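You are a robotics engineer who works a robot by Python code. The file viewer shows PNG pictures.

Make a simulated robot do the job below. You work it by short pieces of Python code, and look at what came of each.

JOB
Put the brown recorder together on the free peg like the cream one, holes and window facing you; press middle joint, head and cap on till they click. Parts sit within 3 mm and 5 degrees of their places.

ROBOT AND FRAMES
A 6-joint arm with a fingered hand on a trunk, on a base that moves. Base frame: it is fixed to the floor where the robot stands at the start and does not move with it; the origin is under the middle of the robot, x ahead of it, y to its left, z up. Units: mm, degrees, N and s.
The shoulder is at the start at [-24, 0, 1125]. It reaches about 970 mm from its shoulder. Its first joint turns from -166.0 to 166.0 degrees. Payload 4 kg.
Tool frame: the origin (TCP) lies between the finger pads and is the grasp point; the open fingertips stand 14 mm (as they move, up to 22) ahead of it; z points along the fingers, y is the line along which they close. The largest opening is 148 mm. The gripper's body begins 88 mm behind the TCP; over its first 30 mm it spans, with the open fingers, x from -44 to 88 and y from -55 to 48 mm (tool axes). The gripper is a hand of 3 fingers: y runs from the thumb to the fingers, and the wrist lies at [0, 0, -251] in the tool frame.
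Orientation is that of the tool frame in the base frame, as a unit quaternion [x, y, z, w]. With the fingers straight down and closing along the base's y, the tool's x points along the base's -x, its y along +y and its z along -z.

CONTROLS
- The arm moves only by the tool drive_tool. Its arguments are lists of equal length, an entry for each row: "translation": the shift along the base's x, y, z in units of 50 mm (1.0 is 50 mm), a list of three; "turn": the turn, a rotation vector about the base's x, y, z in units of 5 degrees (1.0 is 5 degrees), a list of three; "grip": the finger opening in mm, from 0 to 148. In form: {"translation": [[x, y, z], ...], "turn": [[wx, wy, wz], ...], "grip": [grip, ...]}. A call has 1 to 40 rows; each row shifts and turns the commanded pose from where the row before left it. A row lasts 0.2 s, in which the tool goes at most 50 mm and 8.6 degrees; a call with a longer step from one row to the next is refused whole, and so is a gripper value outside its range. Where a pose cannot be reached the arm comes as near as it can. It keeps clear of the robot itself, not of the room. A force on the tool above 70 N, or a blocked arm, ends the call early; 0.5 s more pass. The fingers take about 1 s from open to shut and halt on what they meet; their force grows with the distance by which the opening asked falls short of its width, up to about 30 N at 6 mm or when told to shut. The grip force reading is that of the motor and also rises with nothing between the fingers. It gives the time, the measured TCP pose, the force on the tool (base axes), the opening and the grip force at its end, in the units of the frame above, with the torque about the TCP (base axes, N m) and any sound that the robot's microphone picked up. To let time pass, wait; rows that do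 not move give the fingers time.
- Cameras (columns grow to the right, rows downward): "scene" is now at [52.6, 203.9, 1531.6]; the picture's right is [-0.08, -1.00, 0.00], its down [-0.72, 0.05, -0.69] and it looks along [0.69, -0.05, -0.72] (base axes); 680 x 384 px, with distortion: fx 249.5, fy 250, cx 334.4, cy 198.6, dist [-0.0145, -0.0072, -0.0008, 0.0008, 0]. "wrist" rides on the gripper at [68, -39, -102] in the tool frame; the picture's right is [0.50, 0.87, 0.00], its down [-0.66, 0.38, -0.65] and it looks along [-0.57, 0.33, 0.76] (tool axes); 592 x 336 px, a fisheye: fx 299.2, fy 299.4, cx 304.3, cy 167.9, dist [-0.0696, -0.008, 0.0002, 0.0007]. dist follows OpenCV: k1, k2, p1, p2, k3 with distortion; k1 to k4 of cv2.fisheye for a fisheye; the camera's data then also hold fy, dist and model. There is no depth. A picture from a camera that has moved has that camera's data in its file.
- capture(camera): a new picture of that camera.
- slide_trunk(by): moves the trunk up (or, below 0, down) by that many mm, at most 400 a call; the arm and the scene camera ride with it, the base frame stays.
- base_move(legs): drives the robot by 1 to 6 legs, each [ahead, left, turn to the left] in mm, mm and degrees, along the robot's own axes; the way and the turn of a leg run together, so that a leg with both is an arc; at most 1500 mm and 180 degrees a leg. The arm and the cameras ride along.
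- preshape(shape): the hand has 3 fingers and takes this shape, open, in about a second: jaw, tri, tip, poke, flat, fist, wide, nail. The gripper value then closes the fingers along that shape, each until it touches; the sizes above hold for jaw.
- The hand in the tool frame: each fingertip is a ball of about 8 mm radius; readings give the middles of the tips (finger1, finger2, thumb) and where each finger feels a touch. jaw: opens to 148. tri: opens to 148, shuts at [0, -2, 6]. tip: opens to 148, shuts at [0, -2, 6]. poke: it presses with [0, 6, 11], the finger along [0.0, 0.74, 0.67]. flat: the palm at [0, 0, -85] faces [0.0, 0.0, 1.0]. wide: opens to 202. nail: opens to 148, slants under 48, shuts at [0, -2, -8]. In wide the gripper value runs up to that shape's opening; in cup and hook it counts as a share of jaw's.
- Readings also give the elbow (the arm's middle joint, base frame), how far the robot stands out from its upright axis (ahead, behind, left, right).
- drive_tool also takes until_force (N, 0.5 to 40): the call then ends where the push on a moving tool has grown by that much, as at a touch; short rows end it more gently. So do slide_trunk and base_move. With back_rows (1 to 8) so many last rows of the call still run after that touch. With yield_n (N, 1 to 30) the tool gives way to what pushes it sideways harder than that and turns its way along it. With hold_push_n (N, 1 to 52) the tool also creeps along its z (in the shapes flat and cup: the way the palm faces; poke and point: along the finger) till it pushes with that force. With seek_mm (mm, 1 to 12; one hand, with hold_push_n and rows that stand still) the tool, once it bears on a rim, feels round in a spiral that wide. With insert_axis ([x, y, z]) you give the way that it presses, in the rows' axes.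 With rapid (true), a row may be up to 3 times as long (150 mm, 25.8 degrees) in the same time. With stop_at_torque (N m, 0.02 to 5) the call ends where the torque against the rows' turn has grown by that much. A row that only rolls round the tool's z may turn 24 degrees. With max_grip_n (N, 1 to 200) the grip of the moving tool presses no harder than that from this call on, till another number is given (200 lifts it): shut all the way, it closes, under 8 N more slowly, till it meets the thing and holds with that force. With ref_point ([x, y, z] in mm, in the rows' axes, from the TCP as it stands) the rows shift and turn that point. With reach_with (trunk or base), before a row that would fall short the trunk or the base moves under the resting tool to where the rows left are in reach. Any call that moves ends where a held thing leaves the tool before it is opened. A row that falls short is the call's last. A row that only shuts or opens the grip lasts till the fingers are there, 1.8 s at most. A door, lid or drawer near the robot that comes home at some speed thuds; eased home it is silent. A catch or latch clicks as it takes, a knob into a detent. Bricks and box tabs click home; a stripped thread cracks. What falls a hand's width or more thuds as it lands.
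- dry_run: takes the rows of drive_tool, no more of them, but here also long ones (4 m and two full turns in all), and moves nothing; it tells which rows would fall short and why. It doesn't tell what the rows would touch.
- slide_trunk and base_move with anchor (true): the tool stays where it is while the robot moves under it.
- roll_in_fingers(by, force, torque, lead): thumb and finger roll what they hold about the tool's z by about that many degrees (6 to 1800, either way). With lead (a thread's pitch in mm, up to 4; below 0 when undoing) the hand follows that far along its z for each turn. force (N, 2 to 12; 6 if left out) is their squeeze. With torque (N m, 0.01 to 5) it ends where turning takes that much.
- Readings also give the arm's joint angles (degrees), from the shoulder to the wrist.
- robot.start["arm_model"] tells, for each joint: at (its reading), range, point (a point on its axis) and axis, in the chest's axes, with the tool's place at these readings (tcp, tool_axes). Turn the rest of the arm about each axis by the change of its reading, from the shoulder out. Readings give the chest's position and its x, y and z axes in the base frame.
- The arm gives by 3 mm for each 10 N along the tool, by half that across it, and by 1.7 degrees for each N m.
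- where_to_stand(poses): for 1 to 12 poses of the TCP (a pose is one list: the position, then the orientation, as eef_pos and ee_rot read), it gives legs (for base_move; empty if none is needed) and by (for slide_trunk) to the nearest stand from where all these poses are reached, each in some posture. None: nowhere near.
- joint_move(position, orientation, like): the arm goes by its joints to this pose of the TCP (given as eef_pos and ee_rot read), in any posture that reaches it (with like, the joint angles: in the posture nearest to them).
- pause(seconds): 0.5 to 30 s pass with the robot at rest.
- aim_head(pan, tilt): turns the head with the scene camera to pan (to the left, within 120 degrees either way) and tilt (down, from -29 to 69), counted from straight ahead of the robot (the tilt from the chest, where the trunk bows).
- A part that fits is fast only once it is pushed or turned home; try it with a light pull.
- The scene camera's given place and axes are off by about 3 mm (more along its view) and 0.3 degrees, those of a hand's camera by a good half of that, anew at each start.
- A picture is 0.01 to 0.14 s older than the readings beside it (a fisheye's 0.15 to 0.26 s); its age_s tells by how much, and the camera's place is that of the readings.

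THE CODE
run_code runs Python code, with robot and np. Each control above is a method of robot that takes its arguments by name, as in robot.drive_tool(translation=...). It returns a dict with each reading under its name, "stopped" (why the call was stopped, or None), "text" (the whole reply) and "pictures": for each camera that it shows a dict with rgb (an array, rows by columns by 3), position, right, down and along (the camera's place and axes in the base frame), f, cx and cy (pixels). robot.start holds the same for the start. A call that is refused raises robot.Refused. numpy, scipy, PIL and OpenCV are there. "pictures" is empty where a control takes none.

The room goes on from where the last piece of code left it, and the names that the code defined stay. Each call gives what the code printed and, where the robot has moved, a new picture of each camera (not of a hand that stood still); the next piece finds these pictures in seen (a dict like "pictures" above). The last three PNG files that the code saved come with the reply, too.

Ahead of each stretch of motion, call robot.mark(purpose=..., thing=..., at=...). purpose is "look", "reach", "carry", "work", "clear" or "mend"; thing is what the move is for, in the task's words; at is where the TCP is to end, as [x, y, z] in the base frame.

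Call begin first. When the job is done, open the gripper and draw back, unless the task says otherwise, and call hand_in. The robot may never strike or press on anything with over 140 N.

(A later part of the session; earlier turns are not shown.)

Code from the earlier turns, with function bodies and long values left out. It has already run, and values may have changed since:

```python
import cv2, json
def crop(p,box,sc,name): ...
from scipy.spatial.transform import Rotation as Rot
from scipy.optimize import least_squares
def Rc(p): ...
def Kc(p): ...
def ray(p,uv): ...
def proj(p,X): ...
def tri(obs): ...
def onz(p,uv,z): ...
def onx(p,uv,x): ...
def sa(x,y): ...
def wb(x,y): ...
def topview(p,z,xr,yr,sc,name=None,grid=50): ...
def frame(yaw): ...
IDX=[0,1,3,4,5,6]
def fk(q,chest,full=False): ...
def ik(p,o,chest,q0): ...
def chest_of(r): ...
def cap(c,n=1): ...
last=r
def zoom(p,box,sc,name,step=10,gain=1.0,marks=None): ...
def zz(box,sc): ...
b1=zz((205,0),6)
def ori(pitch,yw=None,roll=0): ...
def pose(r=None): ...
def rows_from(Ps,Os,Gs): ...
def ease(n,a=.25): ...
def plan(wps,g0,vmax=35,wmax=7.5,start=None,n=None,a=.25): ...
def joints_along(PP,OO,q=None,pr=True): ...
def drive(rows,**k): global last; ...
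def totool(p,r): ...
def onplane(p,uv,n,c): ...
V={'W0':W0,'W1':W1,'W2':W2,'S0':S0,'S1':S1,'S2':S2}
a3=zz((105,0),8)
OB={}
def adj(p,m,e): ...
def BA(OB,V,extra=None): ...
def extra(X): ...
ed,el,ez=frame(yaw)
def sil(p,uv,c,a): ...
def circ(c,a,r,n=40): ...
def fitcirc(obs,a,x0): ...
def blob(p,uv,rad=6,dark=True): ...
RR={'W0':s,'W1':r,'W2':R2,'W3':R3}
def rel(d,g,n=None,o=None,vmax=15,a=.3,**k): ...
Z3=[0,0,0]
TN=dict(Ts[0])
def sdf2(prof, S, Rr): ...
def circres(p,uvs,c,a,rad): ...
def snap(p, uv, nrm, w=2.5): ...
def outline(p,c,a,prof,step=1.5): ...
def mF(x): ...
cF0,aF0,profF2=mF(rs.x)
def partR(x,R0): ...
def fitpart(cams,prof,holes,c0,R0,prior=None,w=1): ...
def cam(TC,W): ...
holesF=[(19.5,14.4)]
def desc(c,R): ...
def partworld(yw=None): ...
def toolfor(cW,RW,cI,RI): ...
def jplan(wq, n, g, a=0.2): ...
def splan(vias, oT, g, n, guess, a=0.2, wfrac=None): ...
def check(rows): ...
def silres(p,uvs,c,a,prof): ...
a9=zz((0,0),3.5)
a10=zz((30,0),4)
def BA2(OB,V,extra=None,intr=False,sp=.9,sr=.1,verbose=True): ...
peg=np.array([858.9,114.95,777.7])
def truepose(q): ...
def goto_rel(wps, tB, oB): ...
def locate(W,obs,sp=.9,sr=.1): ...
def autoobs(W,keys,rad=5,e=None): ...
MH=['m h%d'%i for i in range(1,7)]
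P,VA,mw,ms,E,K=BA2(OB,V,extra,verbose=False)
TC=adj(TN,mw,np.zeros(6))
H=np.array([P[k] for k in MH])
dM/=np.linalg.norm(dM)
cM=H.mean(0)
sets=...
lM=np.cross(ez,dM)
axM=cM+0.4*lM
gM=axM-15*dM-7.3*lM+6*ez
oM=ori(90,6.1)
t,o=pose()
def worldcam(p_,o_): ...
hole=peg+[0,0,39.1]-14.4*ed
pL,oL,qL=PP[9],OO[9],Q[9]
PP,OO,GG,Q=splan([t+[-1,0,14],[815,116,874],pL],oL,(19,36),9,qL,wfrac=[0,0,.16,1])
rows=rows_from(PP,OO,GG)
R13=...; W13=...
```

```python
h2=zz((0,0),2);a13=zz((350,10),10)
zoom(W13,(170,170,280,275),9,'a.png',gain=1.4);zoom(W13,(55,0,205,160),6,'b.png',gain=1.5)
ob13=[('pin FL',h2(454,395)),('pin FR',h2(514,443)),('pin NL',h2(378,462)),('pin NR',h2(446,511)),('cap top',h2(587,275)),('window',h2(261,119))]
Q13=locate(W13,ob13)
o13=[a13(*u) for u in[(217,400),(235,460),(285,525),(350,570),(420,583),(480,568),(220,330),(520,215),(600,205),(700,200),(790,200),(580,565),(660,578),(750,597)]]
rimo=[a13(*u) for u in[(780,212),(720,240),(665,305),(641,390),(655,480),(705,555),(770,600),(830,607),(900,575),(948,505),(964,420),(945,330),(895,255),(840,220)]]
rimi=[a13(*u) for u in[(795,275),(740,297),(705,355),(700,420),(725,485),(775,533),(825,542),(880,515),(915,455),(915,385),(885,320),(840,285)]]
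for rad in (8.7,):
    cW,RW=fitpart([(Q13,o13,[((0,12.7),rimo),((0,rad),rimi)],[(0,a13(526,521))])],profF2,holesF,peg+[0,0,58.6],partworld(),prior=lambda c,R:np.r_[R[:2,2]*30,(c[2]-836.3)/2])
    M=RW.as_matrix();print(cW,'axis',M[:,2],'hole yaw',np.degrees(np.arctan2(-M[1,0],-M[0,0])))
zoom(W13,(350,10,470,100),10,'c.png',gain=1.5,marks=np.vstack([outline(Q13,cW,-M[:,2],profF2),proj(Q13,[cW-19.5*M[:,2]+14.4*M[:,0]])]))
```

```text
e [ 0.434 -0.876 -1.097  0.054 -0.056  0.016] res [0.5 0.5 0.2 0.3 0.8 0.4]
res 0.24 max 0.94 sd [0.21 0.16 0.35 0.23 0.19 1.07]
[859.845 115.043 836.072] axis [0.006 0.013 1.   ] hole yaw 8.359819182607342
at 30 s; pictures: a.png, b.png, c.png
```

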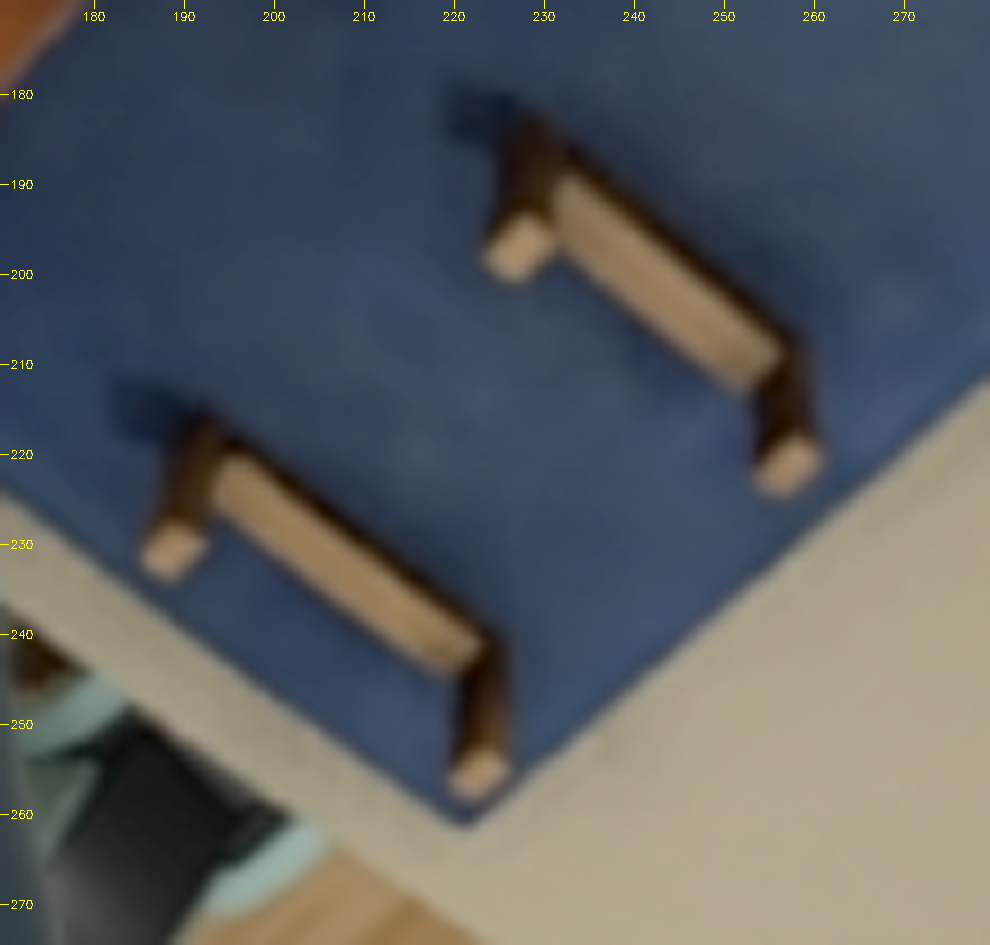

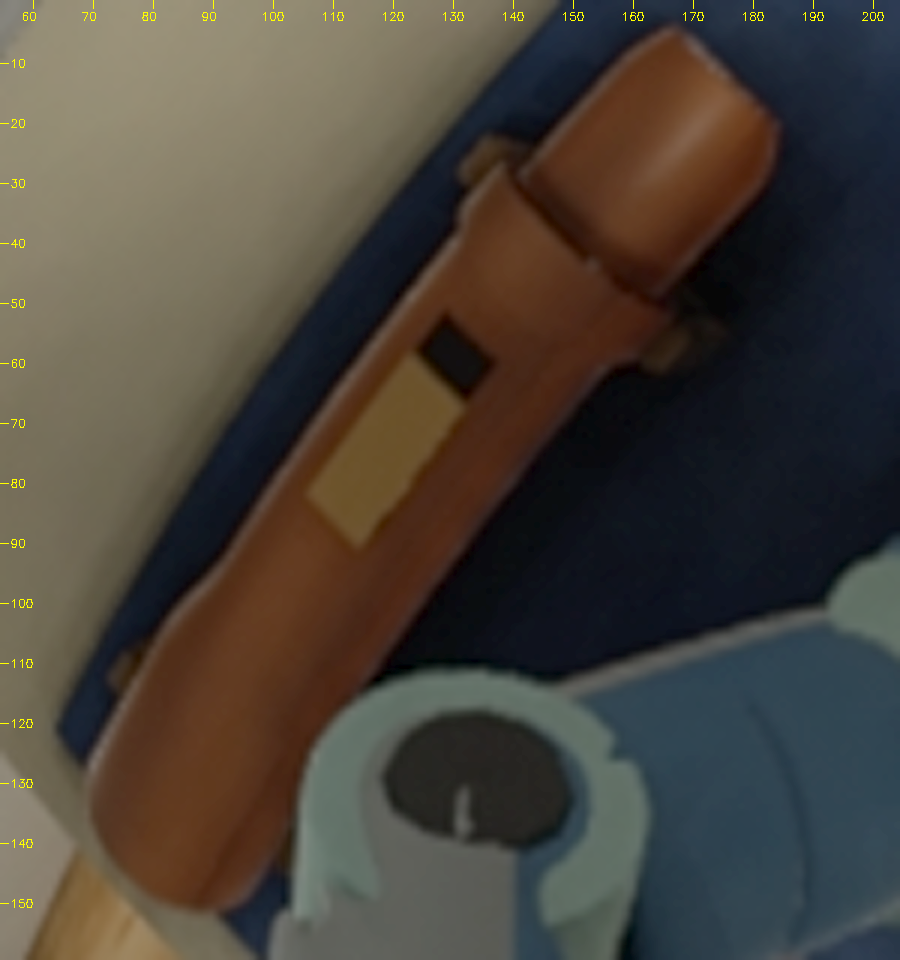

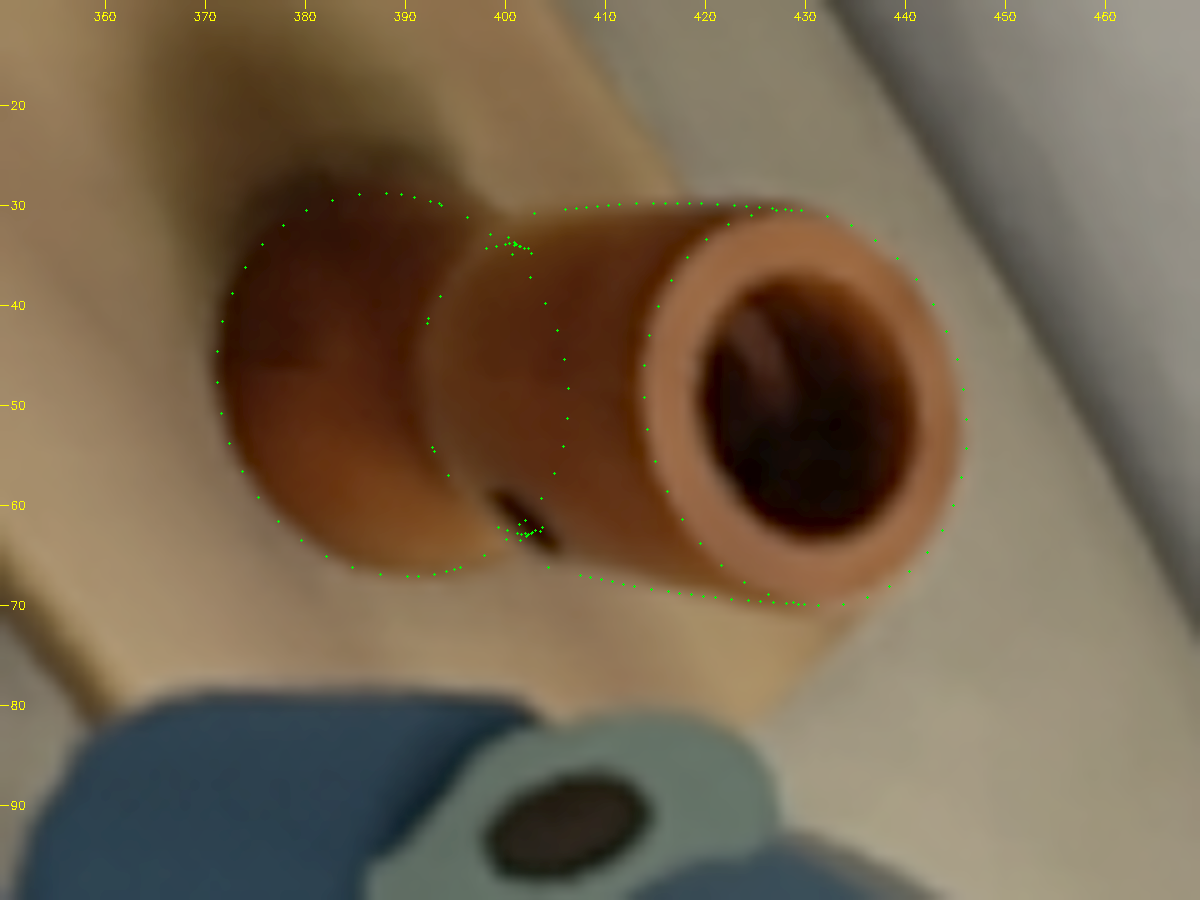

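```python
b13=zz((170,170),9);c13=zz((55,0),6)
ob13=[('pin FL',b13(520,247)),('pin FR',b13(788,465)),('pin NL',b13(174,551)),('pin NR',b13(476,773)),('cap top',h2(587,275)),('window',c13(455,357)),('mat FR',b13(463,828))]
V['W13']=W13;RR['W13']=R13
for k,u in ob13: OB[k].append(('W13',u))
P,VA,mw,ms,E,K=BA2(OB,V,extra,verbose=False);TC=adj(TN,mw,np.zeros(6))
H=np.array([P[k] for k in MH]);print(H.mean(0),P['peg base'],P['pin FL'],P['window'],P['cap top'])
tB,oB=truepose(VA['W13']);t,o=pose();off=tB-t;print('scene minus reading',off)
gM=np.r_[H.mean(0)[:2],H.mean(0)[2]-11.4]+0.4*lM-15*dM-7.3*lM+6*ez;print(gM)
PP,OO,GG,Q=splan([np.array([715,139,858])-off,gM+[1,0,32]-off,gM-off],oM,46,13,[-18,40,0,105,-6,28,108],wfrac=[0,.6,.97,1])
for p_,o_,q_ in zip(PP,OO,Q): print(p_.round(0),q_[IDX].round(0),np.degrees((o_*oM.inv()).as_rotvec()).round(1))
rows=rows_from(PP,OO,GG)
if check(rows):
    drive(rows);W14=cap('wrist',4);R14=last
    q=adj(W14,mw,np.zeros(6))
    zoom(W14,(0,0,592,336),2,'b.png',gain=1.5,step=50,marks=proj(q,list(P.values())))
```

```text
cost 62.6 mw [-0.702  2.085  2.454  0.128 -0.155  0.197] sd [0.61  0.807 0.737 0.108 0.1   0.125] 
ms [ 0.304  3.083 -0.643 -0.104 -0.164  0.328] K [0. 0. 0. 0. 0.]
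[702.811 152.79  800.063] [858.661 115.354 777.962] [689.231  98.256 788.249] [706.317 223.336 802.761] [757.215 106.74  794.006]
scene minus reading [-0.017  0.082  0.696]
[688.634 144.328 794.663]
[764. 128. 873.] [-12.  29. 118.  30.   6.  46.] [  5.3 -20.2  19.9]
[761. 129. 873.] [-12.  29. 118.  28.   6.  49.] [  5.6 -19.6  19. ]
[753. 130. 872.] [-13.  29. 118.  25.   8.  55.] [  6.2 -17.9  17. ]
[741. 133. 869.] [-13.  29. 119.  20.  10.  63.] [  6.7 -15.4  14.1]
[730. 136. 865.] [-14.  29. 118.  15.  12.  71.] [  6.7 -12.9  11.4]
[721. 138. 860.] [-15.  29. 118.  11.  14.  79.] [  6.3 -10.5   9. ]
[712. 140. 855.] [-15.  30. 118.   6.  16.  86.] [ 5.5 -8.3  6.6]
[702. 142. 847.] [-17.  31. 117.   1.  18.  95.] [ 4.1 -6.   4.1]
[694. 143. 838.] [-18.  33. 117.  -3.  19. 102.] [ 2.5 -3.8  2. ]
[690. 144. 828.] [-18.  34. 116.  -6.  20. 106.] [ 1.3 -2.4  0.7]
[689. 144. 817.] [-18.  36. 115.  -6.  21. 107.] [ 0.7 -1.6  0.4]
[689. 144. 805.] [-18.  38. 114.  -7.  21. 108.] [ 0.3 -0.7  0.1]
[689. 144. 797.] [-18.  39. 113.  -7.  21. 108.] [ 0.1 -0.2  0. ]
[689. 144. 794.] [-18.  40. 113.  -7.  21. 108.] [ 0. -0. -0.]
13 rows; max turn 3.9 max step 12.7
every row is in reach
fingertips at the last pose, as now bent (base frame): [[717.0, 131.0, 787.0], [664.0, 125.0, 787.0], [686.0, 174.0, 787.0]]
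{'stopped': None, 'eef_pos': [687.8, 144.1, 793.7], 'ee_rot': [0.999, 0.052, 0.001, -0.001], 'wrist_force': [-0.7, 0.1, 0.5], 'torque': [0.02, 0.03, 0.01], 'gripper_width': 46.6, 'gripper_force': 0.1, 'fingertips': [[26.5, 14.5, 5.9], [-26.8, 17.0, 5.4], [-0.3, -30.7, 5.6]], 'joint angles': [-18.3, 39.6, 0.0, 112.7, -6.7, 20.5, 108.1]}
["joints allow a turn about the tool's z of: [60.0, -280.0]"]
at 33 s; pictures: scene, wrist, b.png
```

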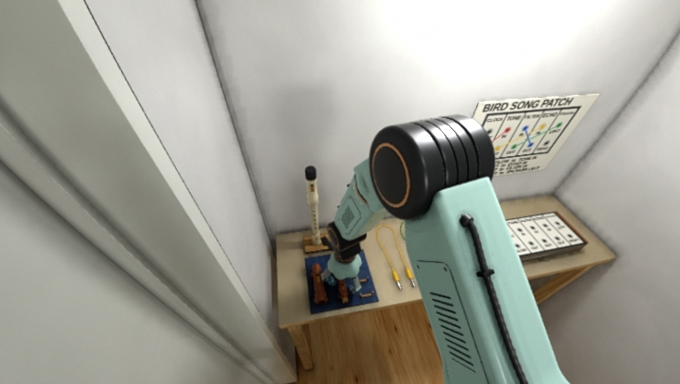

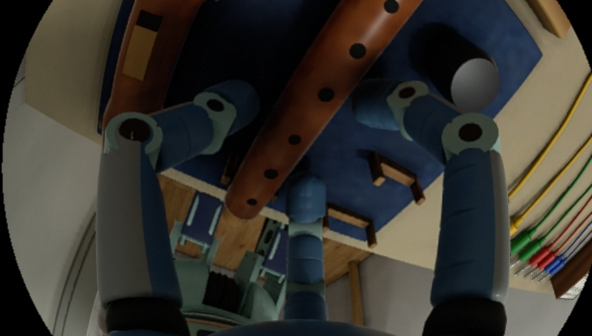

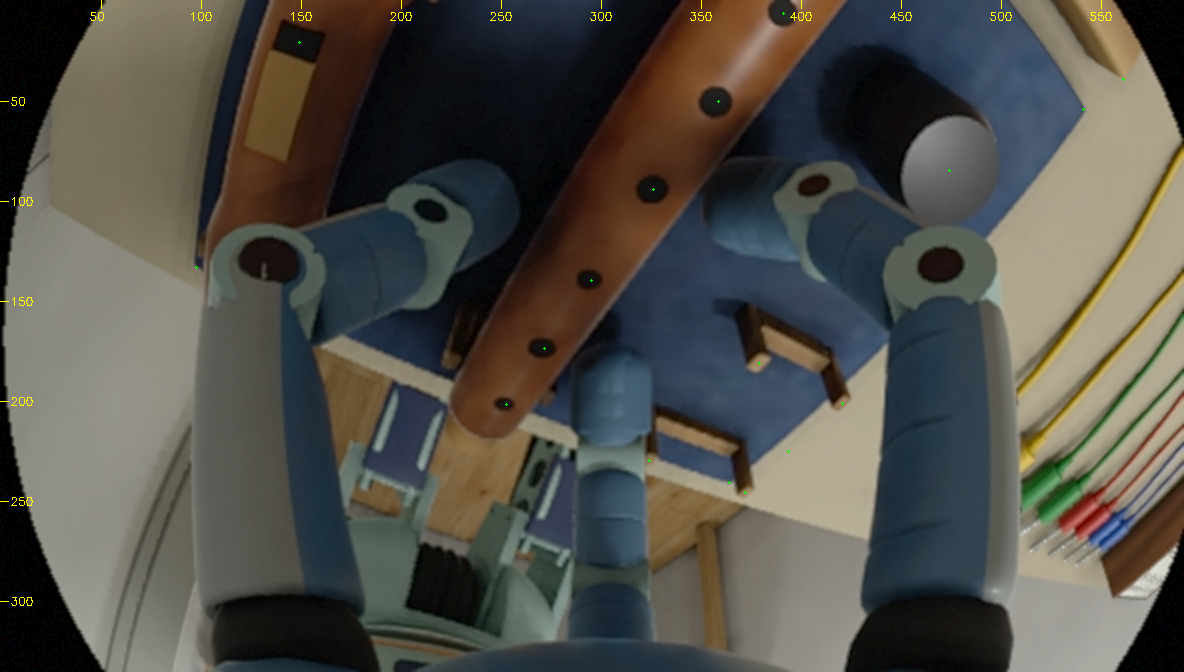

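```python
ob14=autoobs(W14,MH[1:],rad=11)+[('mat BR',h2(1084,110)),('pin FL',h2(757,361)),('pin FR',h2(840,401)),('window',h2(298,42)),('cap top',h2(950,170))]
ob14[3]=('m h5',blob(W14,h2(541,348),8));ob14[4]=('m h6',blob(W14,h2(504,403),7));ob14[2]=('m h4',blob(W14,h2(589,279),8));print(ob14)
V['W14']=W14;RR['W14']=R14
for k,u in ob14: OB[k].append(('W14',u))
P,VA,mw,ms,E,K=BA2(OB,V,extra,verbose=False);TC=adj(TN,mw,np.zeros(6));print(E['W14'])
def edges(p,pts,nrm,w=2.5): return [snap(p,u,nrm,w) for u in pts]
L14=edges(W14,[h2(*u) for u in[(672,20),(640,70),(603,125),(565,187),(530,248),(497,310),(470,362)]],(.86,.5))
R14_=edges(W14,[h2(*u) for u in[(830,20),(785,75),(735,140),(668,228),(630,280),(585,340),(548,385)]],(.8,.6))
E14=[h2(*u) for u in[(451,405),(462,427),(490,438),(515,430)]]
H=np.array([P[k] for k in MH])
def mM(x):
    a=-(Rot.from_euler('zy',x[3:5],degrees=True).apply([1,0,0]))
    pr=np.array([(-x[8],9.4),(0,9.4),(0.01,x[5]),(75,(x[5]+x[6])/2+x[9]),(x[7],x[6]),(x[7]+.01,7.3),(x[7]+12,7.3)]);return x[:3],a,pr
S_={'W14':L14+R14_+E14}
for v,(z_,L) in sets.items(): S_[v]=[z_(*u) for u in L]
S_['W2']+=[a3(*u) for u in[(700,450),(755,469),(805,455)]];S_['W9']+=[a9(*u) for u in[(535,280),(555,305)]]
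S_['W13']=[h2(*u) for u in[(445,158),(485,120),(525,83),(505,183),(540,155),(574,128),(552,67),(590,108),(580,55),(602,78)]]
def f(x):
    c,a,pr=mM(x);return np.concatenate([silres(VA[v],u,c,a,pr) for v,u in S_.items()]+[circres(VA['W9'],[a9(*u) for u in[(445,320),(455,350),(480,383),(510,408)]],c,a,pr[2,1])])
x0=np.r_[axM+80.5*dM,6.1,0.01,11.9,10.4,149,18,.1]
rs=least_squares(f,x0,loss='soft_l1',f_scale=.3,jac=lambda x:np.array([(f(x+d)-f(x-d))/.1 for d in np.eye(10)*.05]).T);print(rs.x,np.abs(rs.fun).mean())
cM0,aM0,profM=mM(rs.x);hs=H-cM0;print('holes s',hs@aM0,'lat',hs@lM,'up',hs[:,2]-(hs@aM0)*aM0[2])
holesM=[(a,b) for a,b in zip(hs@aM0,hs[:,2]-(hs@aM0)*aM0[2])]
tB,oB=truepose(VA['W14']);c_=oB.inv().apply(cM0-tB);a_=oB.inv().apply(aM0)
for xx in(22,0,-22): print('axis in tool',c_+a_*(xx-c_[0])/a_[0],'s',(xx-c_[0])/a_[0])
zoom(W14,(200,0,440,230),4,'a.png',gain=1.5,step=20,marks=outline(VA['W14'],cM0,aM0,profM,3))
```

```text
[('m h2', (np.float64(357.35096871813425), np.float64(50.888931285155095))), ('m h3', (np.float64(325.732243676798), np.float64(94.02732643508593))), ('m h4', (np.float64(293.9798641136504), np.float64(139.3339098208771))), ('m h5', (np.float64(270.6033751354699), np.float64(173.4427517159519))), ('m h6', (np.float64(251.7098561343937), np.float64(201.6084174783308))), ('mat BR', (541.75, 54.75)), ('pin FL', (378.25, 180.25)), ('pin FR', (419.75, 200.25)), ('window', (148.75, 20.75)), ('cap top', (474.75, 84.75))]
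cost 69.9 mw [-0.484  1.934  2.277  0.17  -0.129  0.227] sd [0.563 0.779 0.694 0.101 0.095 0.118] 
ms [ 0.255  3.227 -0.851 -0.123 -0.159  0.35 ] K [0. 0. 0. 0. 0.]
[ 0.058 -0.189 -0.177  0.079  0.005  0.027]
[782.842 161.86  788.735   6.042   0.179  11.793  10.196 148.812  17.632   0.623] 0.3818961734733528
holes s [ 28.673  48.556  68.512  91.611 112.562 133.622] lat [-0.475 -0.362 -0.332 -0.353 -0.401 -0.425] up [11.532 11.823 11.22  11.064 10.714 10.517]
axis in tool [22.    -7.847  4.689] s 73.80945316975092
axis in tool [ 0.    -7.87   4.579] s 95.80974298519192
axis in tool [-22.     -7.893   4.468] s 117.8100328006329
at 33 s; pictures: a.png
```

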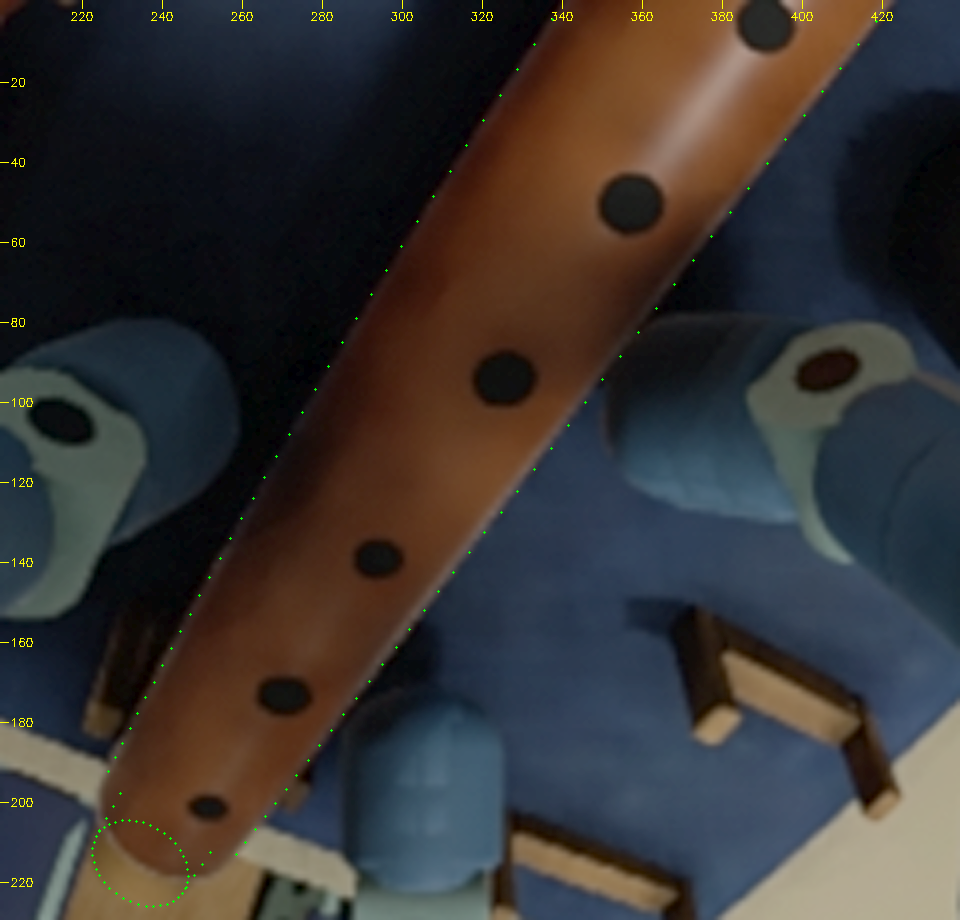

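```python
d=(2.0*lM+0.8*ez)/50
drive(dict(translation=[d.tolist(),Z3,Z3,Z3],turn=[Z3]*4,grip=[42,0,0,0]),max_grip_n=12)
W15=cap('wrist',4);R15=last
zoom(W15,(200,0,440,230),4,'a.png',gain=1.5,step=20)
```

```text
{'stopped': None, 'eef_pos': [689.7, 143.5, 793.6], 'ee_rot': [0.999, 0.052, 0.001, -0.001], 'wrist_force': [1.4, -1.0, 0.0], 'torque': [-0.02, 0.0, -0.03], 'gripper_width': 25.8, 'gripper_force': 0.1, 'fingertips': [[13.2, 9.9, 7.9], [-21.0, 12.8, 6.4], [-0.2, -25.7, 6.0]], 'joint angles': [-18.4, 39.5, 0.0, 112.7, -6.7, 20.6, 108.4]}
['mean force: [0.28, -0.37, 0.36]', 'touch: [[13.2, 4.2, 6.3], -, [-0.3, -18.9, 4.8]]', "joints allow a turn about the tool's z of: [60.0, -280.0]"]
at 35 s; pictures: scene, wrist, a.png
```

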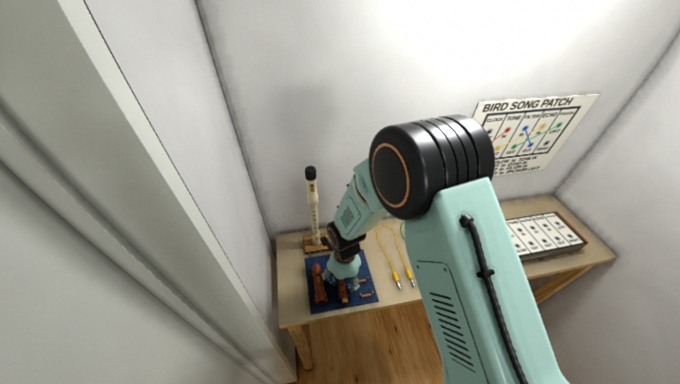

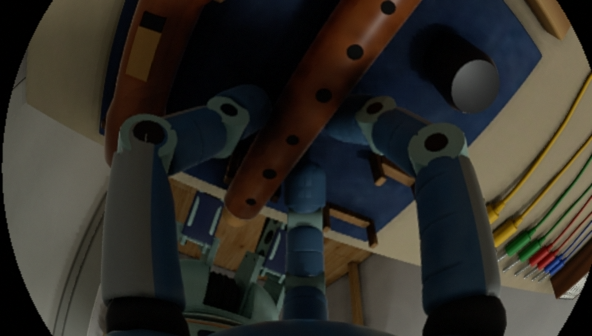

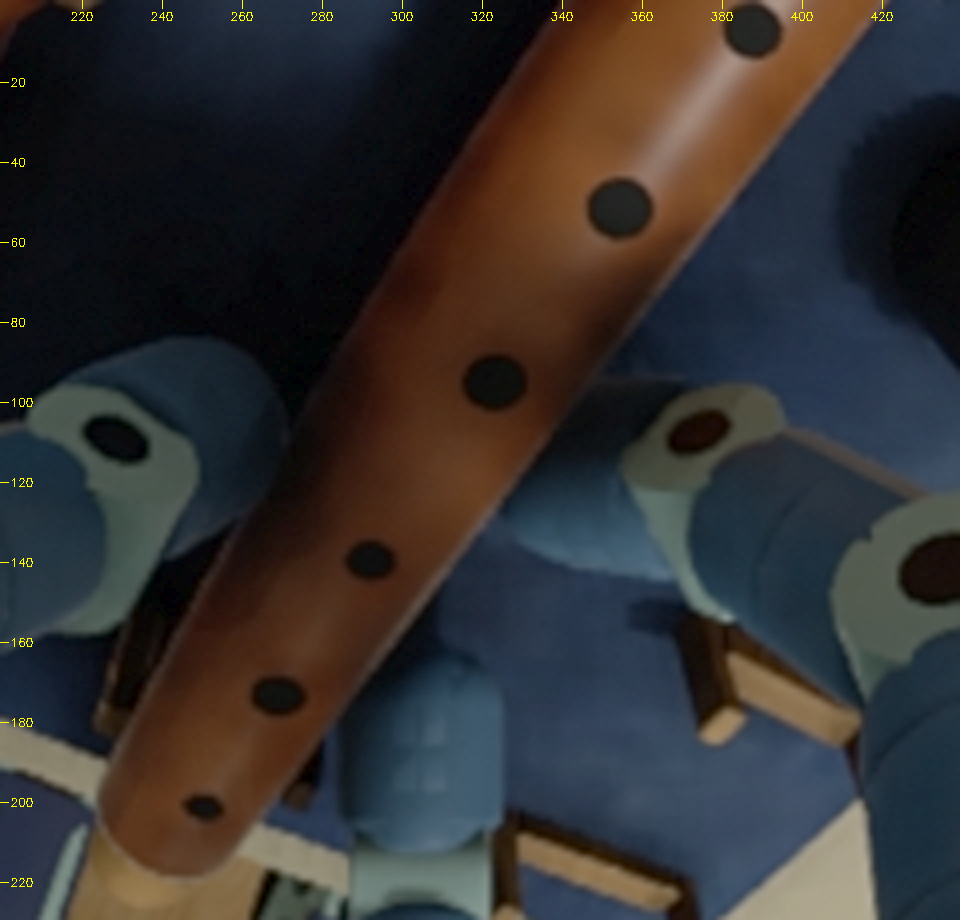

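```python
drive(dict(translation=[Z3]*4,turn=[Z3]*4,grip=[0]*4))
W15=cap('wrist',4);R15=last
zoom(W15,(200,0,440,230),4,'a.png',gain=1.5,step=20)
```

```text
{'stopped': None, 'eef_pos': [689.2, 144.3, 793.5], 'ee_rot': [0.999, 0.052, 0.001, -0.001], 'wrist_force': [-0.1, 0.0, -0.2], 'torque': [-0.01, 0.01, 0.06], 'gripper_width': 20.7, 'gripper_force': 12.0, 'fingertips': [[2.3, 7.4, 4.6], [-11.5, 7.4, 3.1], [0.3, -24.0, 6.3]], 'joint angles': [-18.5, 39.5, 0.0, 112.7, -6.7, 20.6, 108.3]}
['mean force: [0.32, -0.93, -0.41]', 'touch: [[1.2, 2.9, 3.7], [-8.0, 3.4, 3.6], [-0.4, -19.2, 3.7]]', "joints allow a turn about the tool's z of: [60.0, -280.0]"]
at 36 s; pictures: scene, wrist, a.png
```

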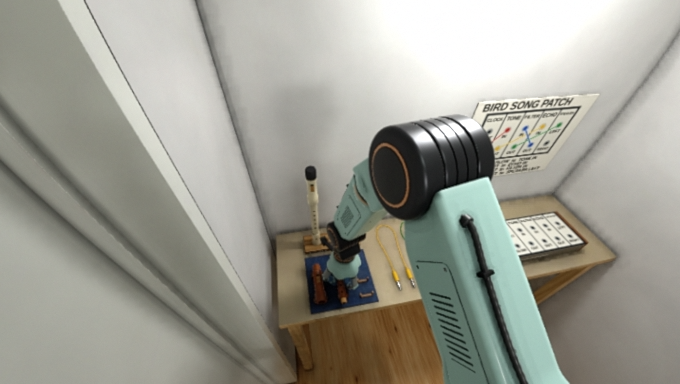

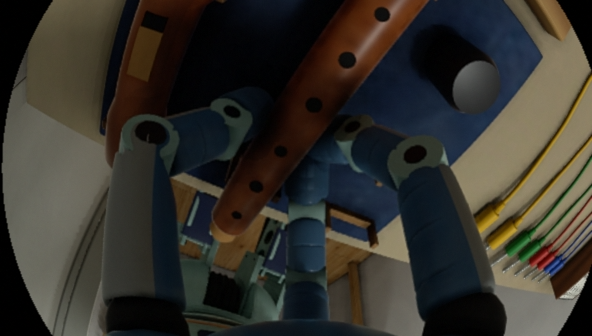

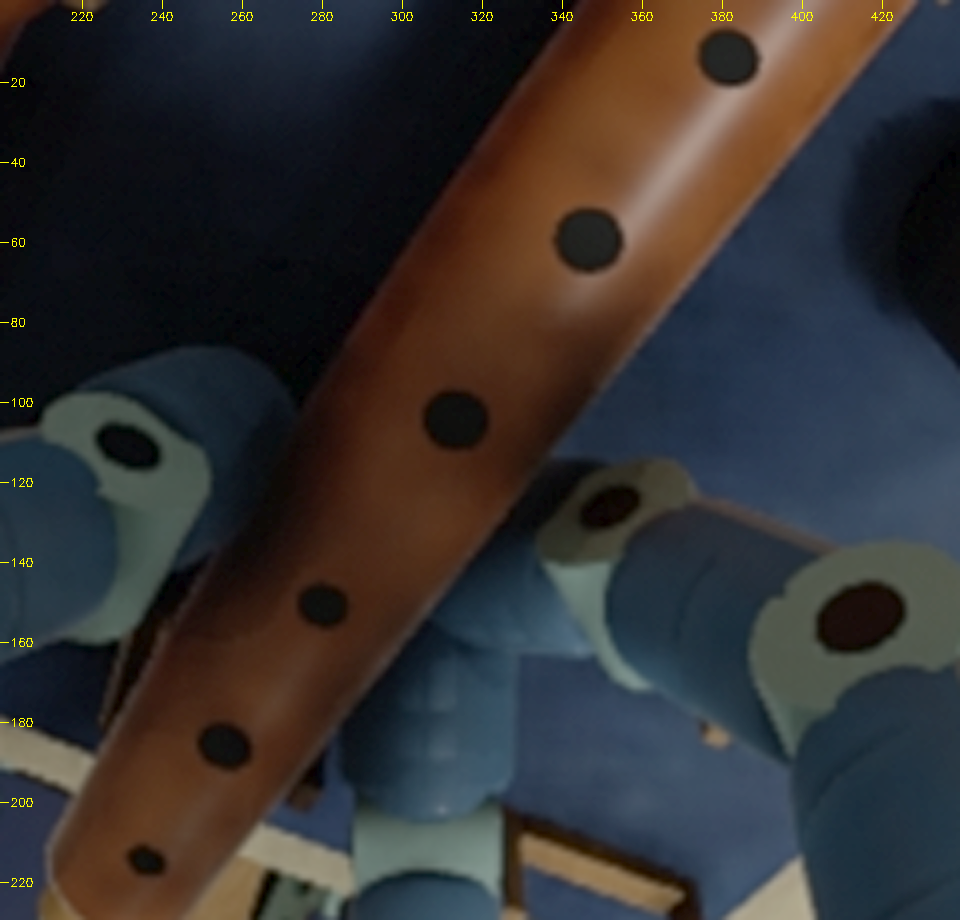

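```python
profMs=profM.copy();profMs[2:5,1]-=0.15
def holes_auto(W,c,R,holes,Tc,idx,search=4):
    M=R.as_matrix();out=[]
    for i in idx:
        X=c-M[:,2]*holes[i][0]+M[:,0]*holes[i][1];u=proj(Tc,X);rad=int(np.ceil(3.2*Tc['f']/np.linalg.norm(X-Tc['position'])))+3
        x,y=int(round(u[0])),int(round(u[1]))
        if not(rad<x<592-rad and rad<y<336-rad): continue
        g=cv2.GaussianBlur(W['rgb'][...,0].astype(np.float32),(0,0),rad/4)[y-search:y+search+1,x-search:x+search+1];j,k=np.unravel_index(g.argmin(),g.shape)
        out.append((i,blob(W,blob(W,(x-search+k,y-search+j),rad),rad)))
    return out
b4=zz((200,0),4)
hs15=[(i,blob(W15,b4(*u),r_)) for i,u,r_ in[(0,(729,57),11),(1,(589,240),11),(2,(455,420),11),(3,(323,605),9),(4,(224,747),9),(5,(146,860),7)]]
o15=edges(W15,[b4(*u) for u in[(545,30),(480,135),(400,255),(330,370),(200,580),(130,700),(70,810)]],(.85,.53))+edges(W15,[b4(*u) for u in[(890,35),(790,160),(700,270),(600,390),(500,520),(420,630),(330,740),(255,835)]],(.78,.62))
R0=Rot.from_matrix(np.c_[[0,0,-1],[0,1,0],[1,0,0]])
cI,RI=fitpart([(cam(TC,W15),o15,[],hs15)],profMs,holesM,np.array([88,-8,3.]),R0)
def descM(c,R,ss=(0,148.8,160.8)):
    M=R.as_matrix();a=-M[:,2];x0=-c[0]/a[0]
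    print('axis at x=0',(c+a*x0).round(1),'s',x0.round(1),'| axis dir y %.1f z %.1f deg | roll %.1f'%(np.degrees(np.arcsin(M[1,2])),np.degrees(np.arcsin(M[2,2])),np.degrees(np.arcsin(M[1,0]))),[(c+a*s_).round(1).tolist() for s_ in ss])
descM(cI,RI)
for f_ in R15['fingertips']:
    w=RI.inv().apply(np.array(f_)-cI);print('tip in part',w.round(1),np.hypot(*w[:2]).round(1))
zoom(W15,(180,0,440,260),4,'a.png',gain=1.5,step=20,marks=outline(TC,cI,-RI.as_matrix()[:,2],profMs,3))
```

```text
res 0.18 max 0.61 sd [0.18 0.22 0.62 0.5  0.29 0.1 ]
axis at x=0 [ 0.  -9.5 -0.7] s 91.0 | axis dir y 2.4 z 4.0 deg | roll -7.6 [[90.7, -5.6, 5.7], [-57.6, -11.9, -4.8], [-69.6, -12.4, -5.6]]
tip in part [ -7.3  15.9 -87.6] 17.5
tip in part [  -6.9   16.6 -101.4] 18.0
tip in part [ -5.  -15.3 -90.8] 16.1
at 36 s; pictures: a.png
```

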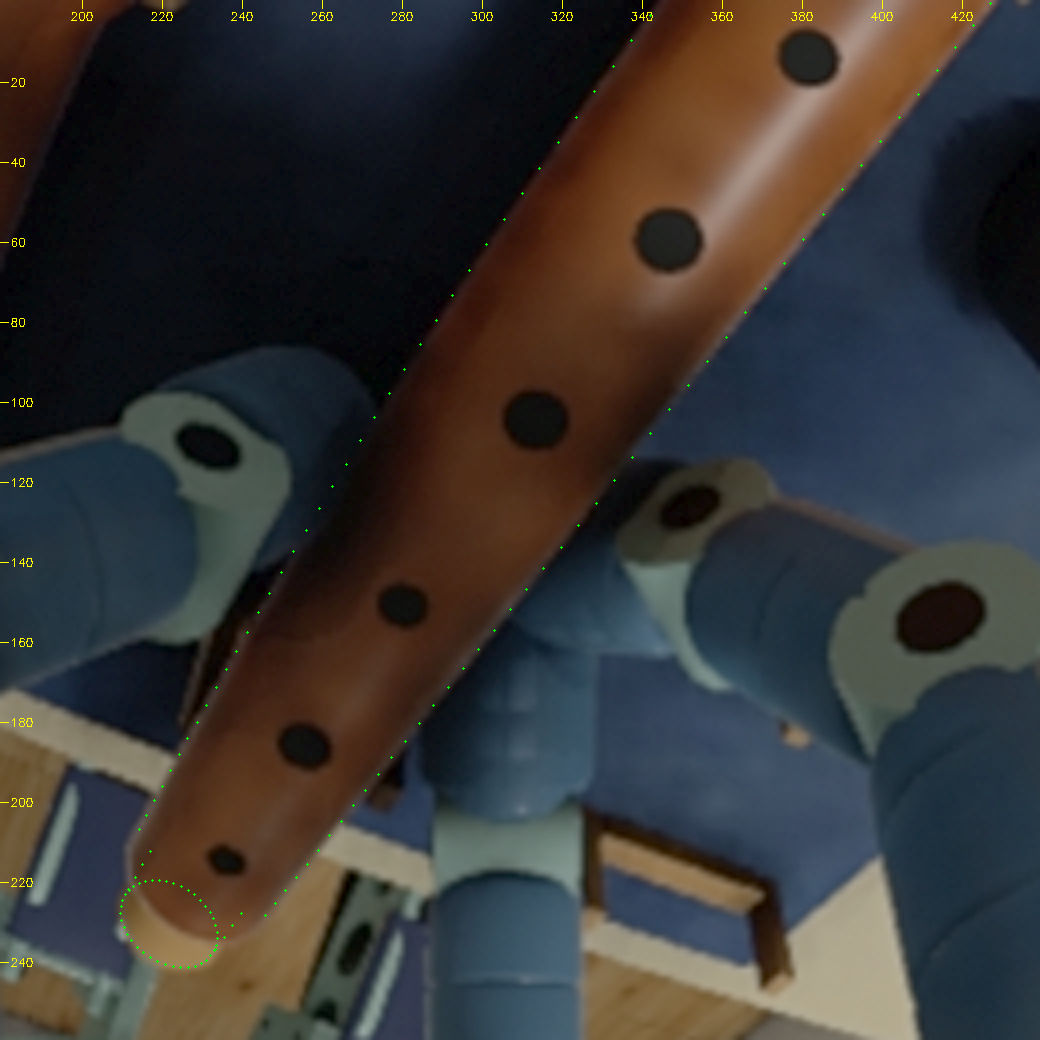

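```python
robot.mark(purpose="mend",thing="middle joint",at=[688,146,797])
D=np.array([[0,0,0],[0,-.5,-1.5],[0,-.5,-1.5],[0,-.5,-1.5],[-1,.5,1],[-2,1,3]])
drive(dict(translation=(np.diff(D,axis=0)/50).tolist(),turn=[Z3]*5,grip=[18,25,33,46,46]))
W16=cap('wrist',4);R16=last
zoom(W16,(180,0,440,260),4,'a.png',gain=1.5,step=20)
```

```text
{'stopped': None, 'eef_pos': [686.7, 146.7, 797.6], 'ee_rot': [0.999, 0.052, 0.002, -0.001], 'wrist_force': [0.5, 0.4, 0.9], 'torque': [0.01, -0.01, -0.02], 'gripper_width': 44.0, 'gripper_force': 0.2, 'fingertips': [[26.6, 15.2, 6.6], [-25.8, 14.7, 5.8], [-0.1, -30.9, 5.4]], 'joint angles': [-18.7, 38.9, 0.0, 113.2, -6.8, 20.7, 108.6]}
["joints allow a turn about the tool's z of: [60.0, -280.0]"]
at 38 s; pictures: scene, wrist, a.png
```

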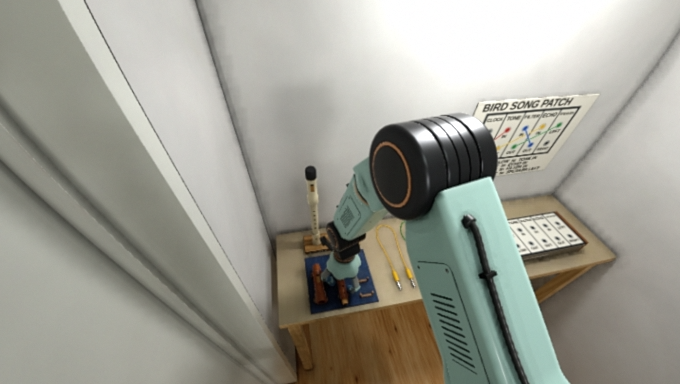

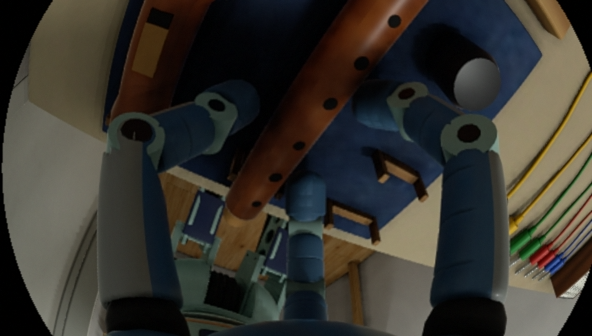

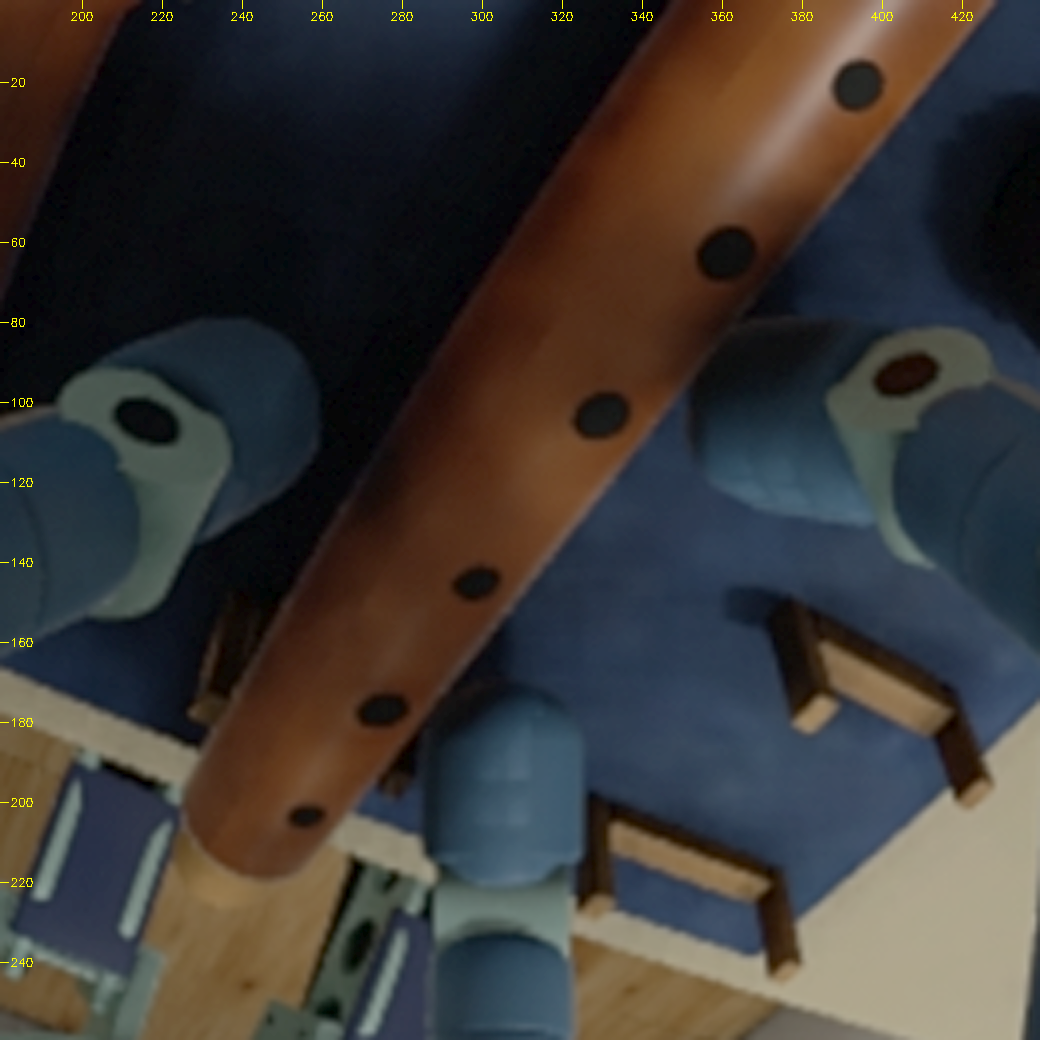

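```python
b5=zz((180,0),4)
hs16=[(i,blob(W16,b5(*u),r_)) for i,u,r_ in[(0,(858,85),9),(1,(726,254),9),(2,(601,415),9),(3,(476,583),8),(4,(383,710),8),(5,(306,817),6)]]
o16=edges(W16,[b5(*u) for u in[(635,20),(570,130),(490,260),(410,395),(330,520),(260,640),(205,750)]],(.85,.53))+edges(W16,[b5(*u) for u in[(975,25),(880,145),(790,255),(670,400),(580,515),(490,635),(400,750),(335,835)]],(.78,.62))
cI,RI=fitpart([(cam(TC,W16),o16,[],hs16)],profMs,holesM,np.array([92,-7,7.]),R0)
descM(cI,RI)
zoom(W16,(180,0,440,260),4,'a.png',gain=1.5,step=20,marks=outline(TC,cI,-RI.as_matrix()[:,2],profMs,3))
Q16=locate(W16,[('pin FL',b5(815,713)),('pin FR',b5(973,793)),('pin NL',b5(596,908)),('pin NR',b5(784,969))]);tB,oB=truepose(Q16);print(tB,[ (tB+oB.apply(cI-s_*RI.as_matrix()[:,2])).round(1) for s_ in(0,75,149)])
```

```text
res 0.22 max 0.77 sd [0.17 0.29 0.76 0.61 0.33 0.18]
axis at x=0 [ 0.  -6.2  7.3] s 92.1 | axis dir y 0.8 z 0.2 deg | roll 16.2 [[92.1, -4.8, 7.7], [-56.7, -7.0, 7.1], [-68.7, -7.2, 7.1]]
e [ 0.938  0.516 -0.772 -0.012 -0.025  0.017] res [0.3 0.2 0.3 0.8]
[686.993 147.055 796.728] [array([778. , 161.9, 789.4]), array([703.4, 154.8, 789.4]), array([629.7, 147.8, 789.4])]
at 38 s; pictures: a.png
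```

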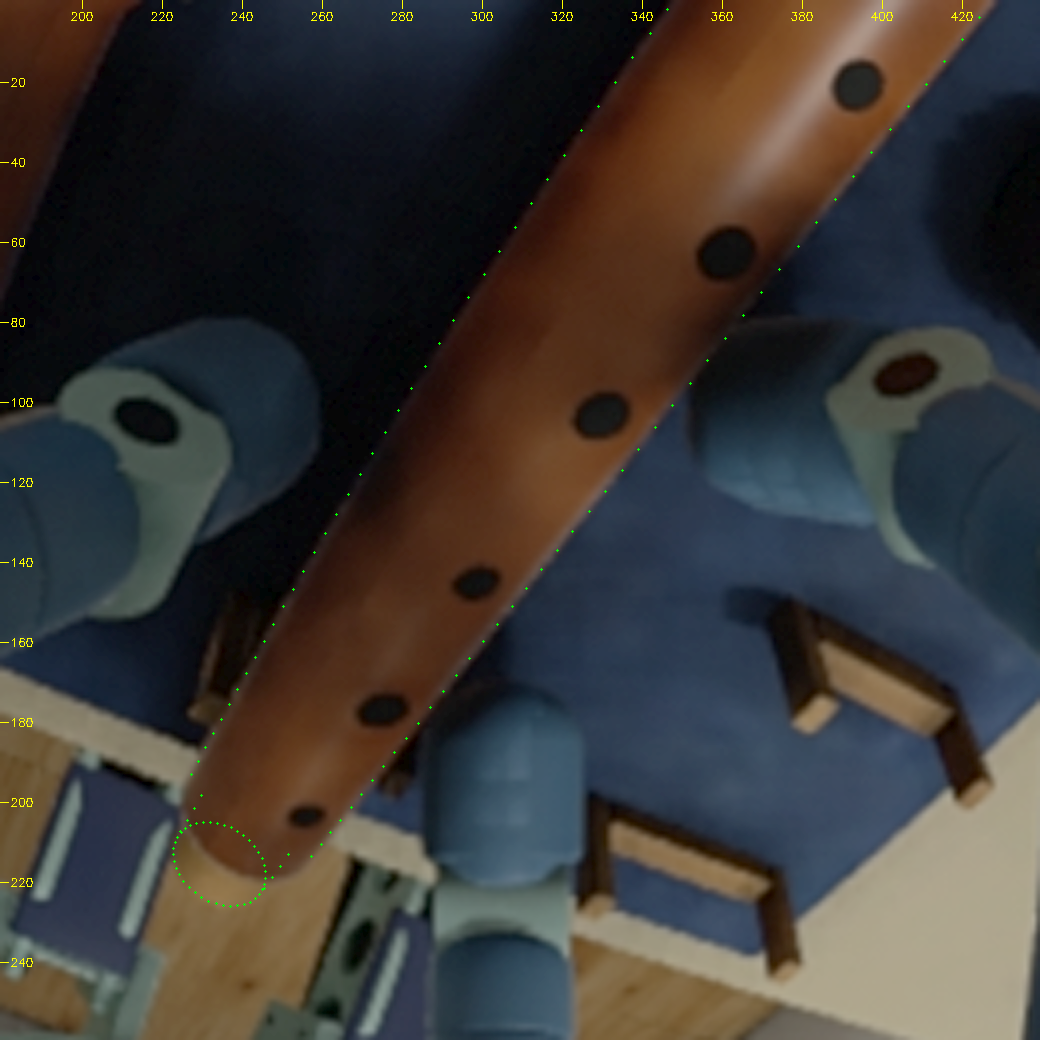

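```python
drive(dict(translation=[Z3]*8,turn=[Z3]*8,grip=[0]*8),max_grip_n=5)
def fitM(W,c,R,idx=range(6),show='a.png',box=(180,0,440,260),prof=None,holes=None,srange=(35,140),sides=(1,-1),skip=None,search=6):
    prof=profMs if prof is None else prof;holes=holes or holesM;T=cam(TC,W)
    for it in range(2):
        hs=holes_auto(W,c,R,holes,T,idx,search if it==0 else 2);a=-R.as_matrix()[:,2];o=[]
        if it==0 and len(hs)>1:
            du=np.mean([np.array(u)-proj(T,c+a*holes[i][0]+R.as_matrix()[:,0]*holes[i][1]) for i,u in hs],0)
        else: du=np.zeros(2)
        for s_ in np.arange(*srange,9.):
            rr=np.interp(s_,prof[:,0],prof[:,1]);cc=c+a*s_;w=T['position']-cc;u=w-(w@a)*a;D=np.linalg.norm(u);u/=D;v=np.cross(a,u);k=rr/D
            for sg in sides:
                X=cc+rr*(k*u+sg*np.sqrt(1-k*k)*v);uv=proj(T,X);tg=proj(T,X+a)-uv
                if 5<uv[0]<586 and 5<uv[1]<330 and not(skip and skip(s_,sg)): o.append(snap(W,uv+du*.5,(-tg[1],tg[0]),4 if it==0 else 2.5))
        c,R=fitpart([(T,o,[],hs)],prof,holes,c,R)
    if show: zoom(W,box,4,show,gain=1.5,step=20,marks=np.vstack([outline(TC,c,-R.as_matrix()[:,2],prof,3)]+[u for _,u in hs]))
    return c,R
W17=cap('wrist',4);R17=last
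cI,RI=fitM(W17,cI,RI);descM(cI,RI)
```

```text
{'stopped': None, 'eef_pos': [686.6, 146.2, 797.3], 'ee_rot': [0.999, 0.052, 0.001, 0.0], 'wrist_force': [0.6, -2.5, 0.1], 'torque': [-0.01, -0.06, 0.01], 'gripper_width': 20.4, 'gripper_force': 5.5, 'fingertips': [[6.5, 8.4, 5.9], [-13.9, 10.0, 3.2], [0.0, -23.3, 6.9]], 'joint angles': [-18.6, 39.0, 0.0, 113.1, -6.8, 20.7, 108.6]}
['mean force: [0.62, -1.18, 0.13]', 'touch: [[6.4, 4.1, 6.5], [-14.1, 3.6, 6.3], [0.3, -17.8, 5.8]]', "joints allow a turn about the tool's z of: [60.0, -280.0]"]
code15:9: RuntimeWarning: invalid value encountered in scalar divide
  return (x0+(X*m).sum()/m.sum(),y0+(Y*m).sum()/m.sum())
Traceback (most recent call last):
  File "code51", line 19, in <module>
    cI,RI=fitM(W17,cI,RI);descM(cI,RI)
          ~~~~^^^^^^^^^^^
  File "code51", line 6, in fitM
    hs=holes_auto(W,c,R,holes,T,idx,search if it==0 else 2);a=-R.as_matrix()[:,2];o=[]
  File "code48", line 10, in holes_auto
    out.append((i,blob(W,blob(W,(x-search+k,y-search+j),rad),rad)))
                  ~~~~^^^^^^^^^^^^^^^^^^^^^^^^^^^^^^^^^^^^^^^^^^^
  File "code15", line 3, in blob
    g=p['rgb'].astype(float)[...,0];x,y=int(round(uv[0])),int(round(uv[1]))
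                                            ~~~~~^^^^^^^
ValueError: cannot convert float NaN to integer
at 41 s; pictures: scene, wrist
```

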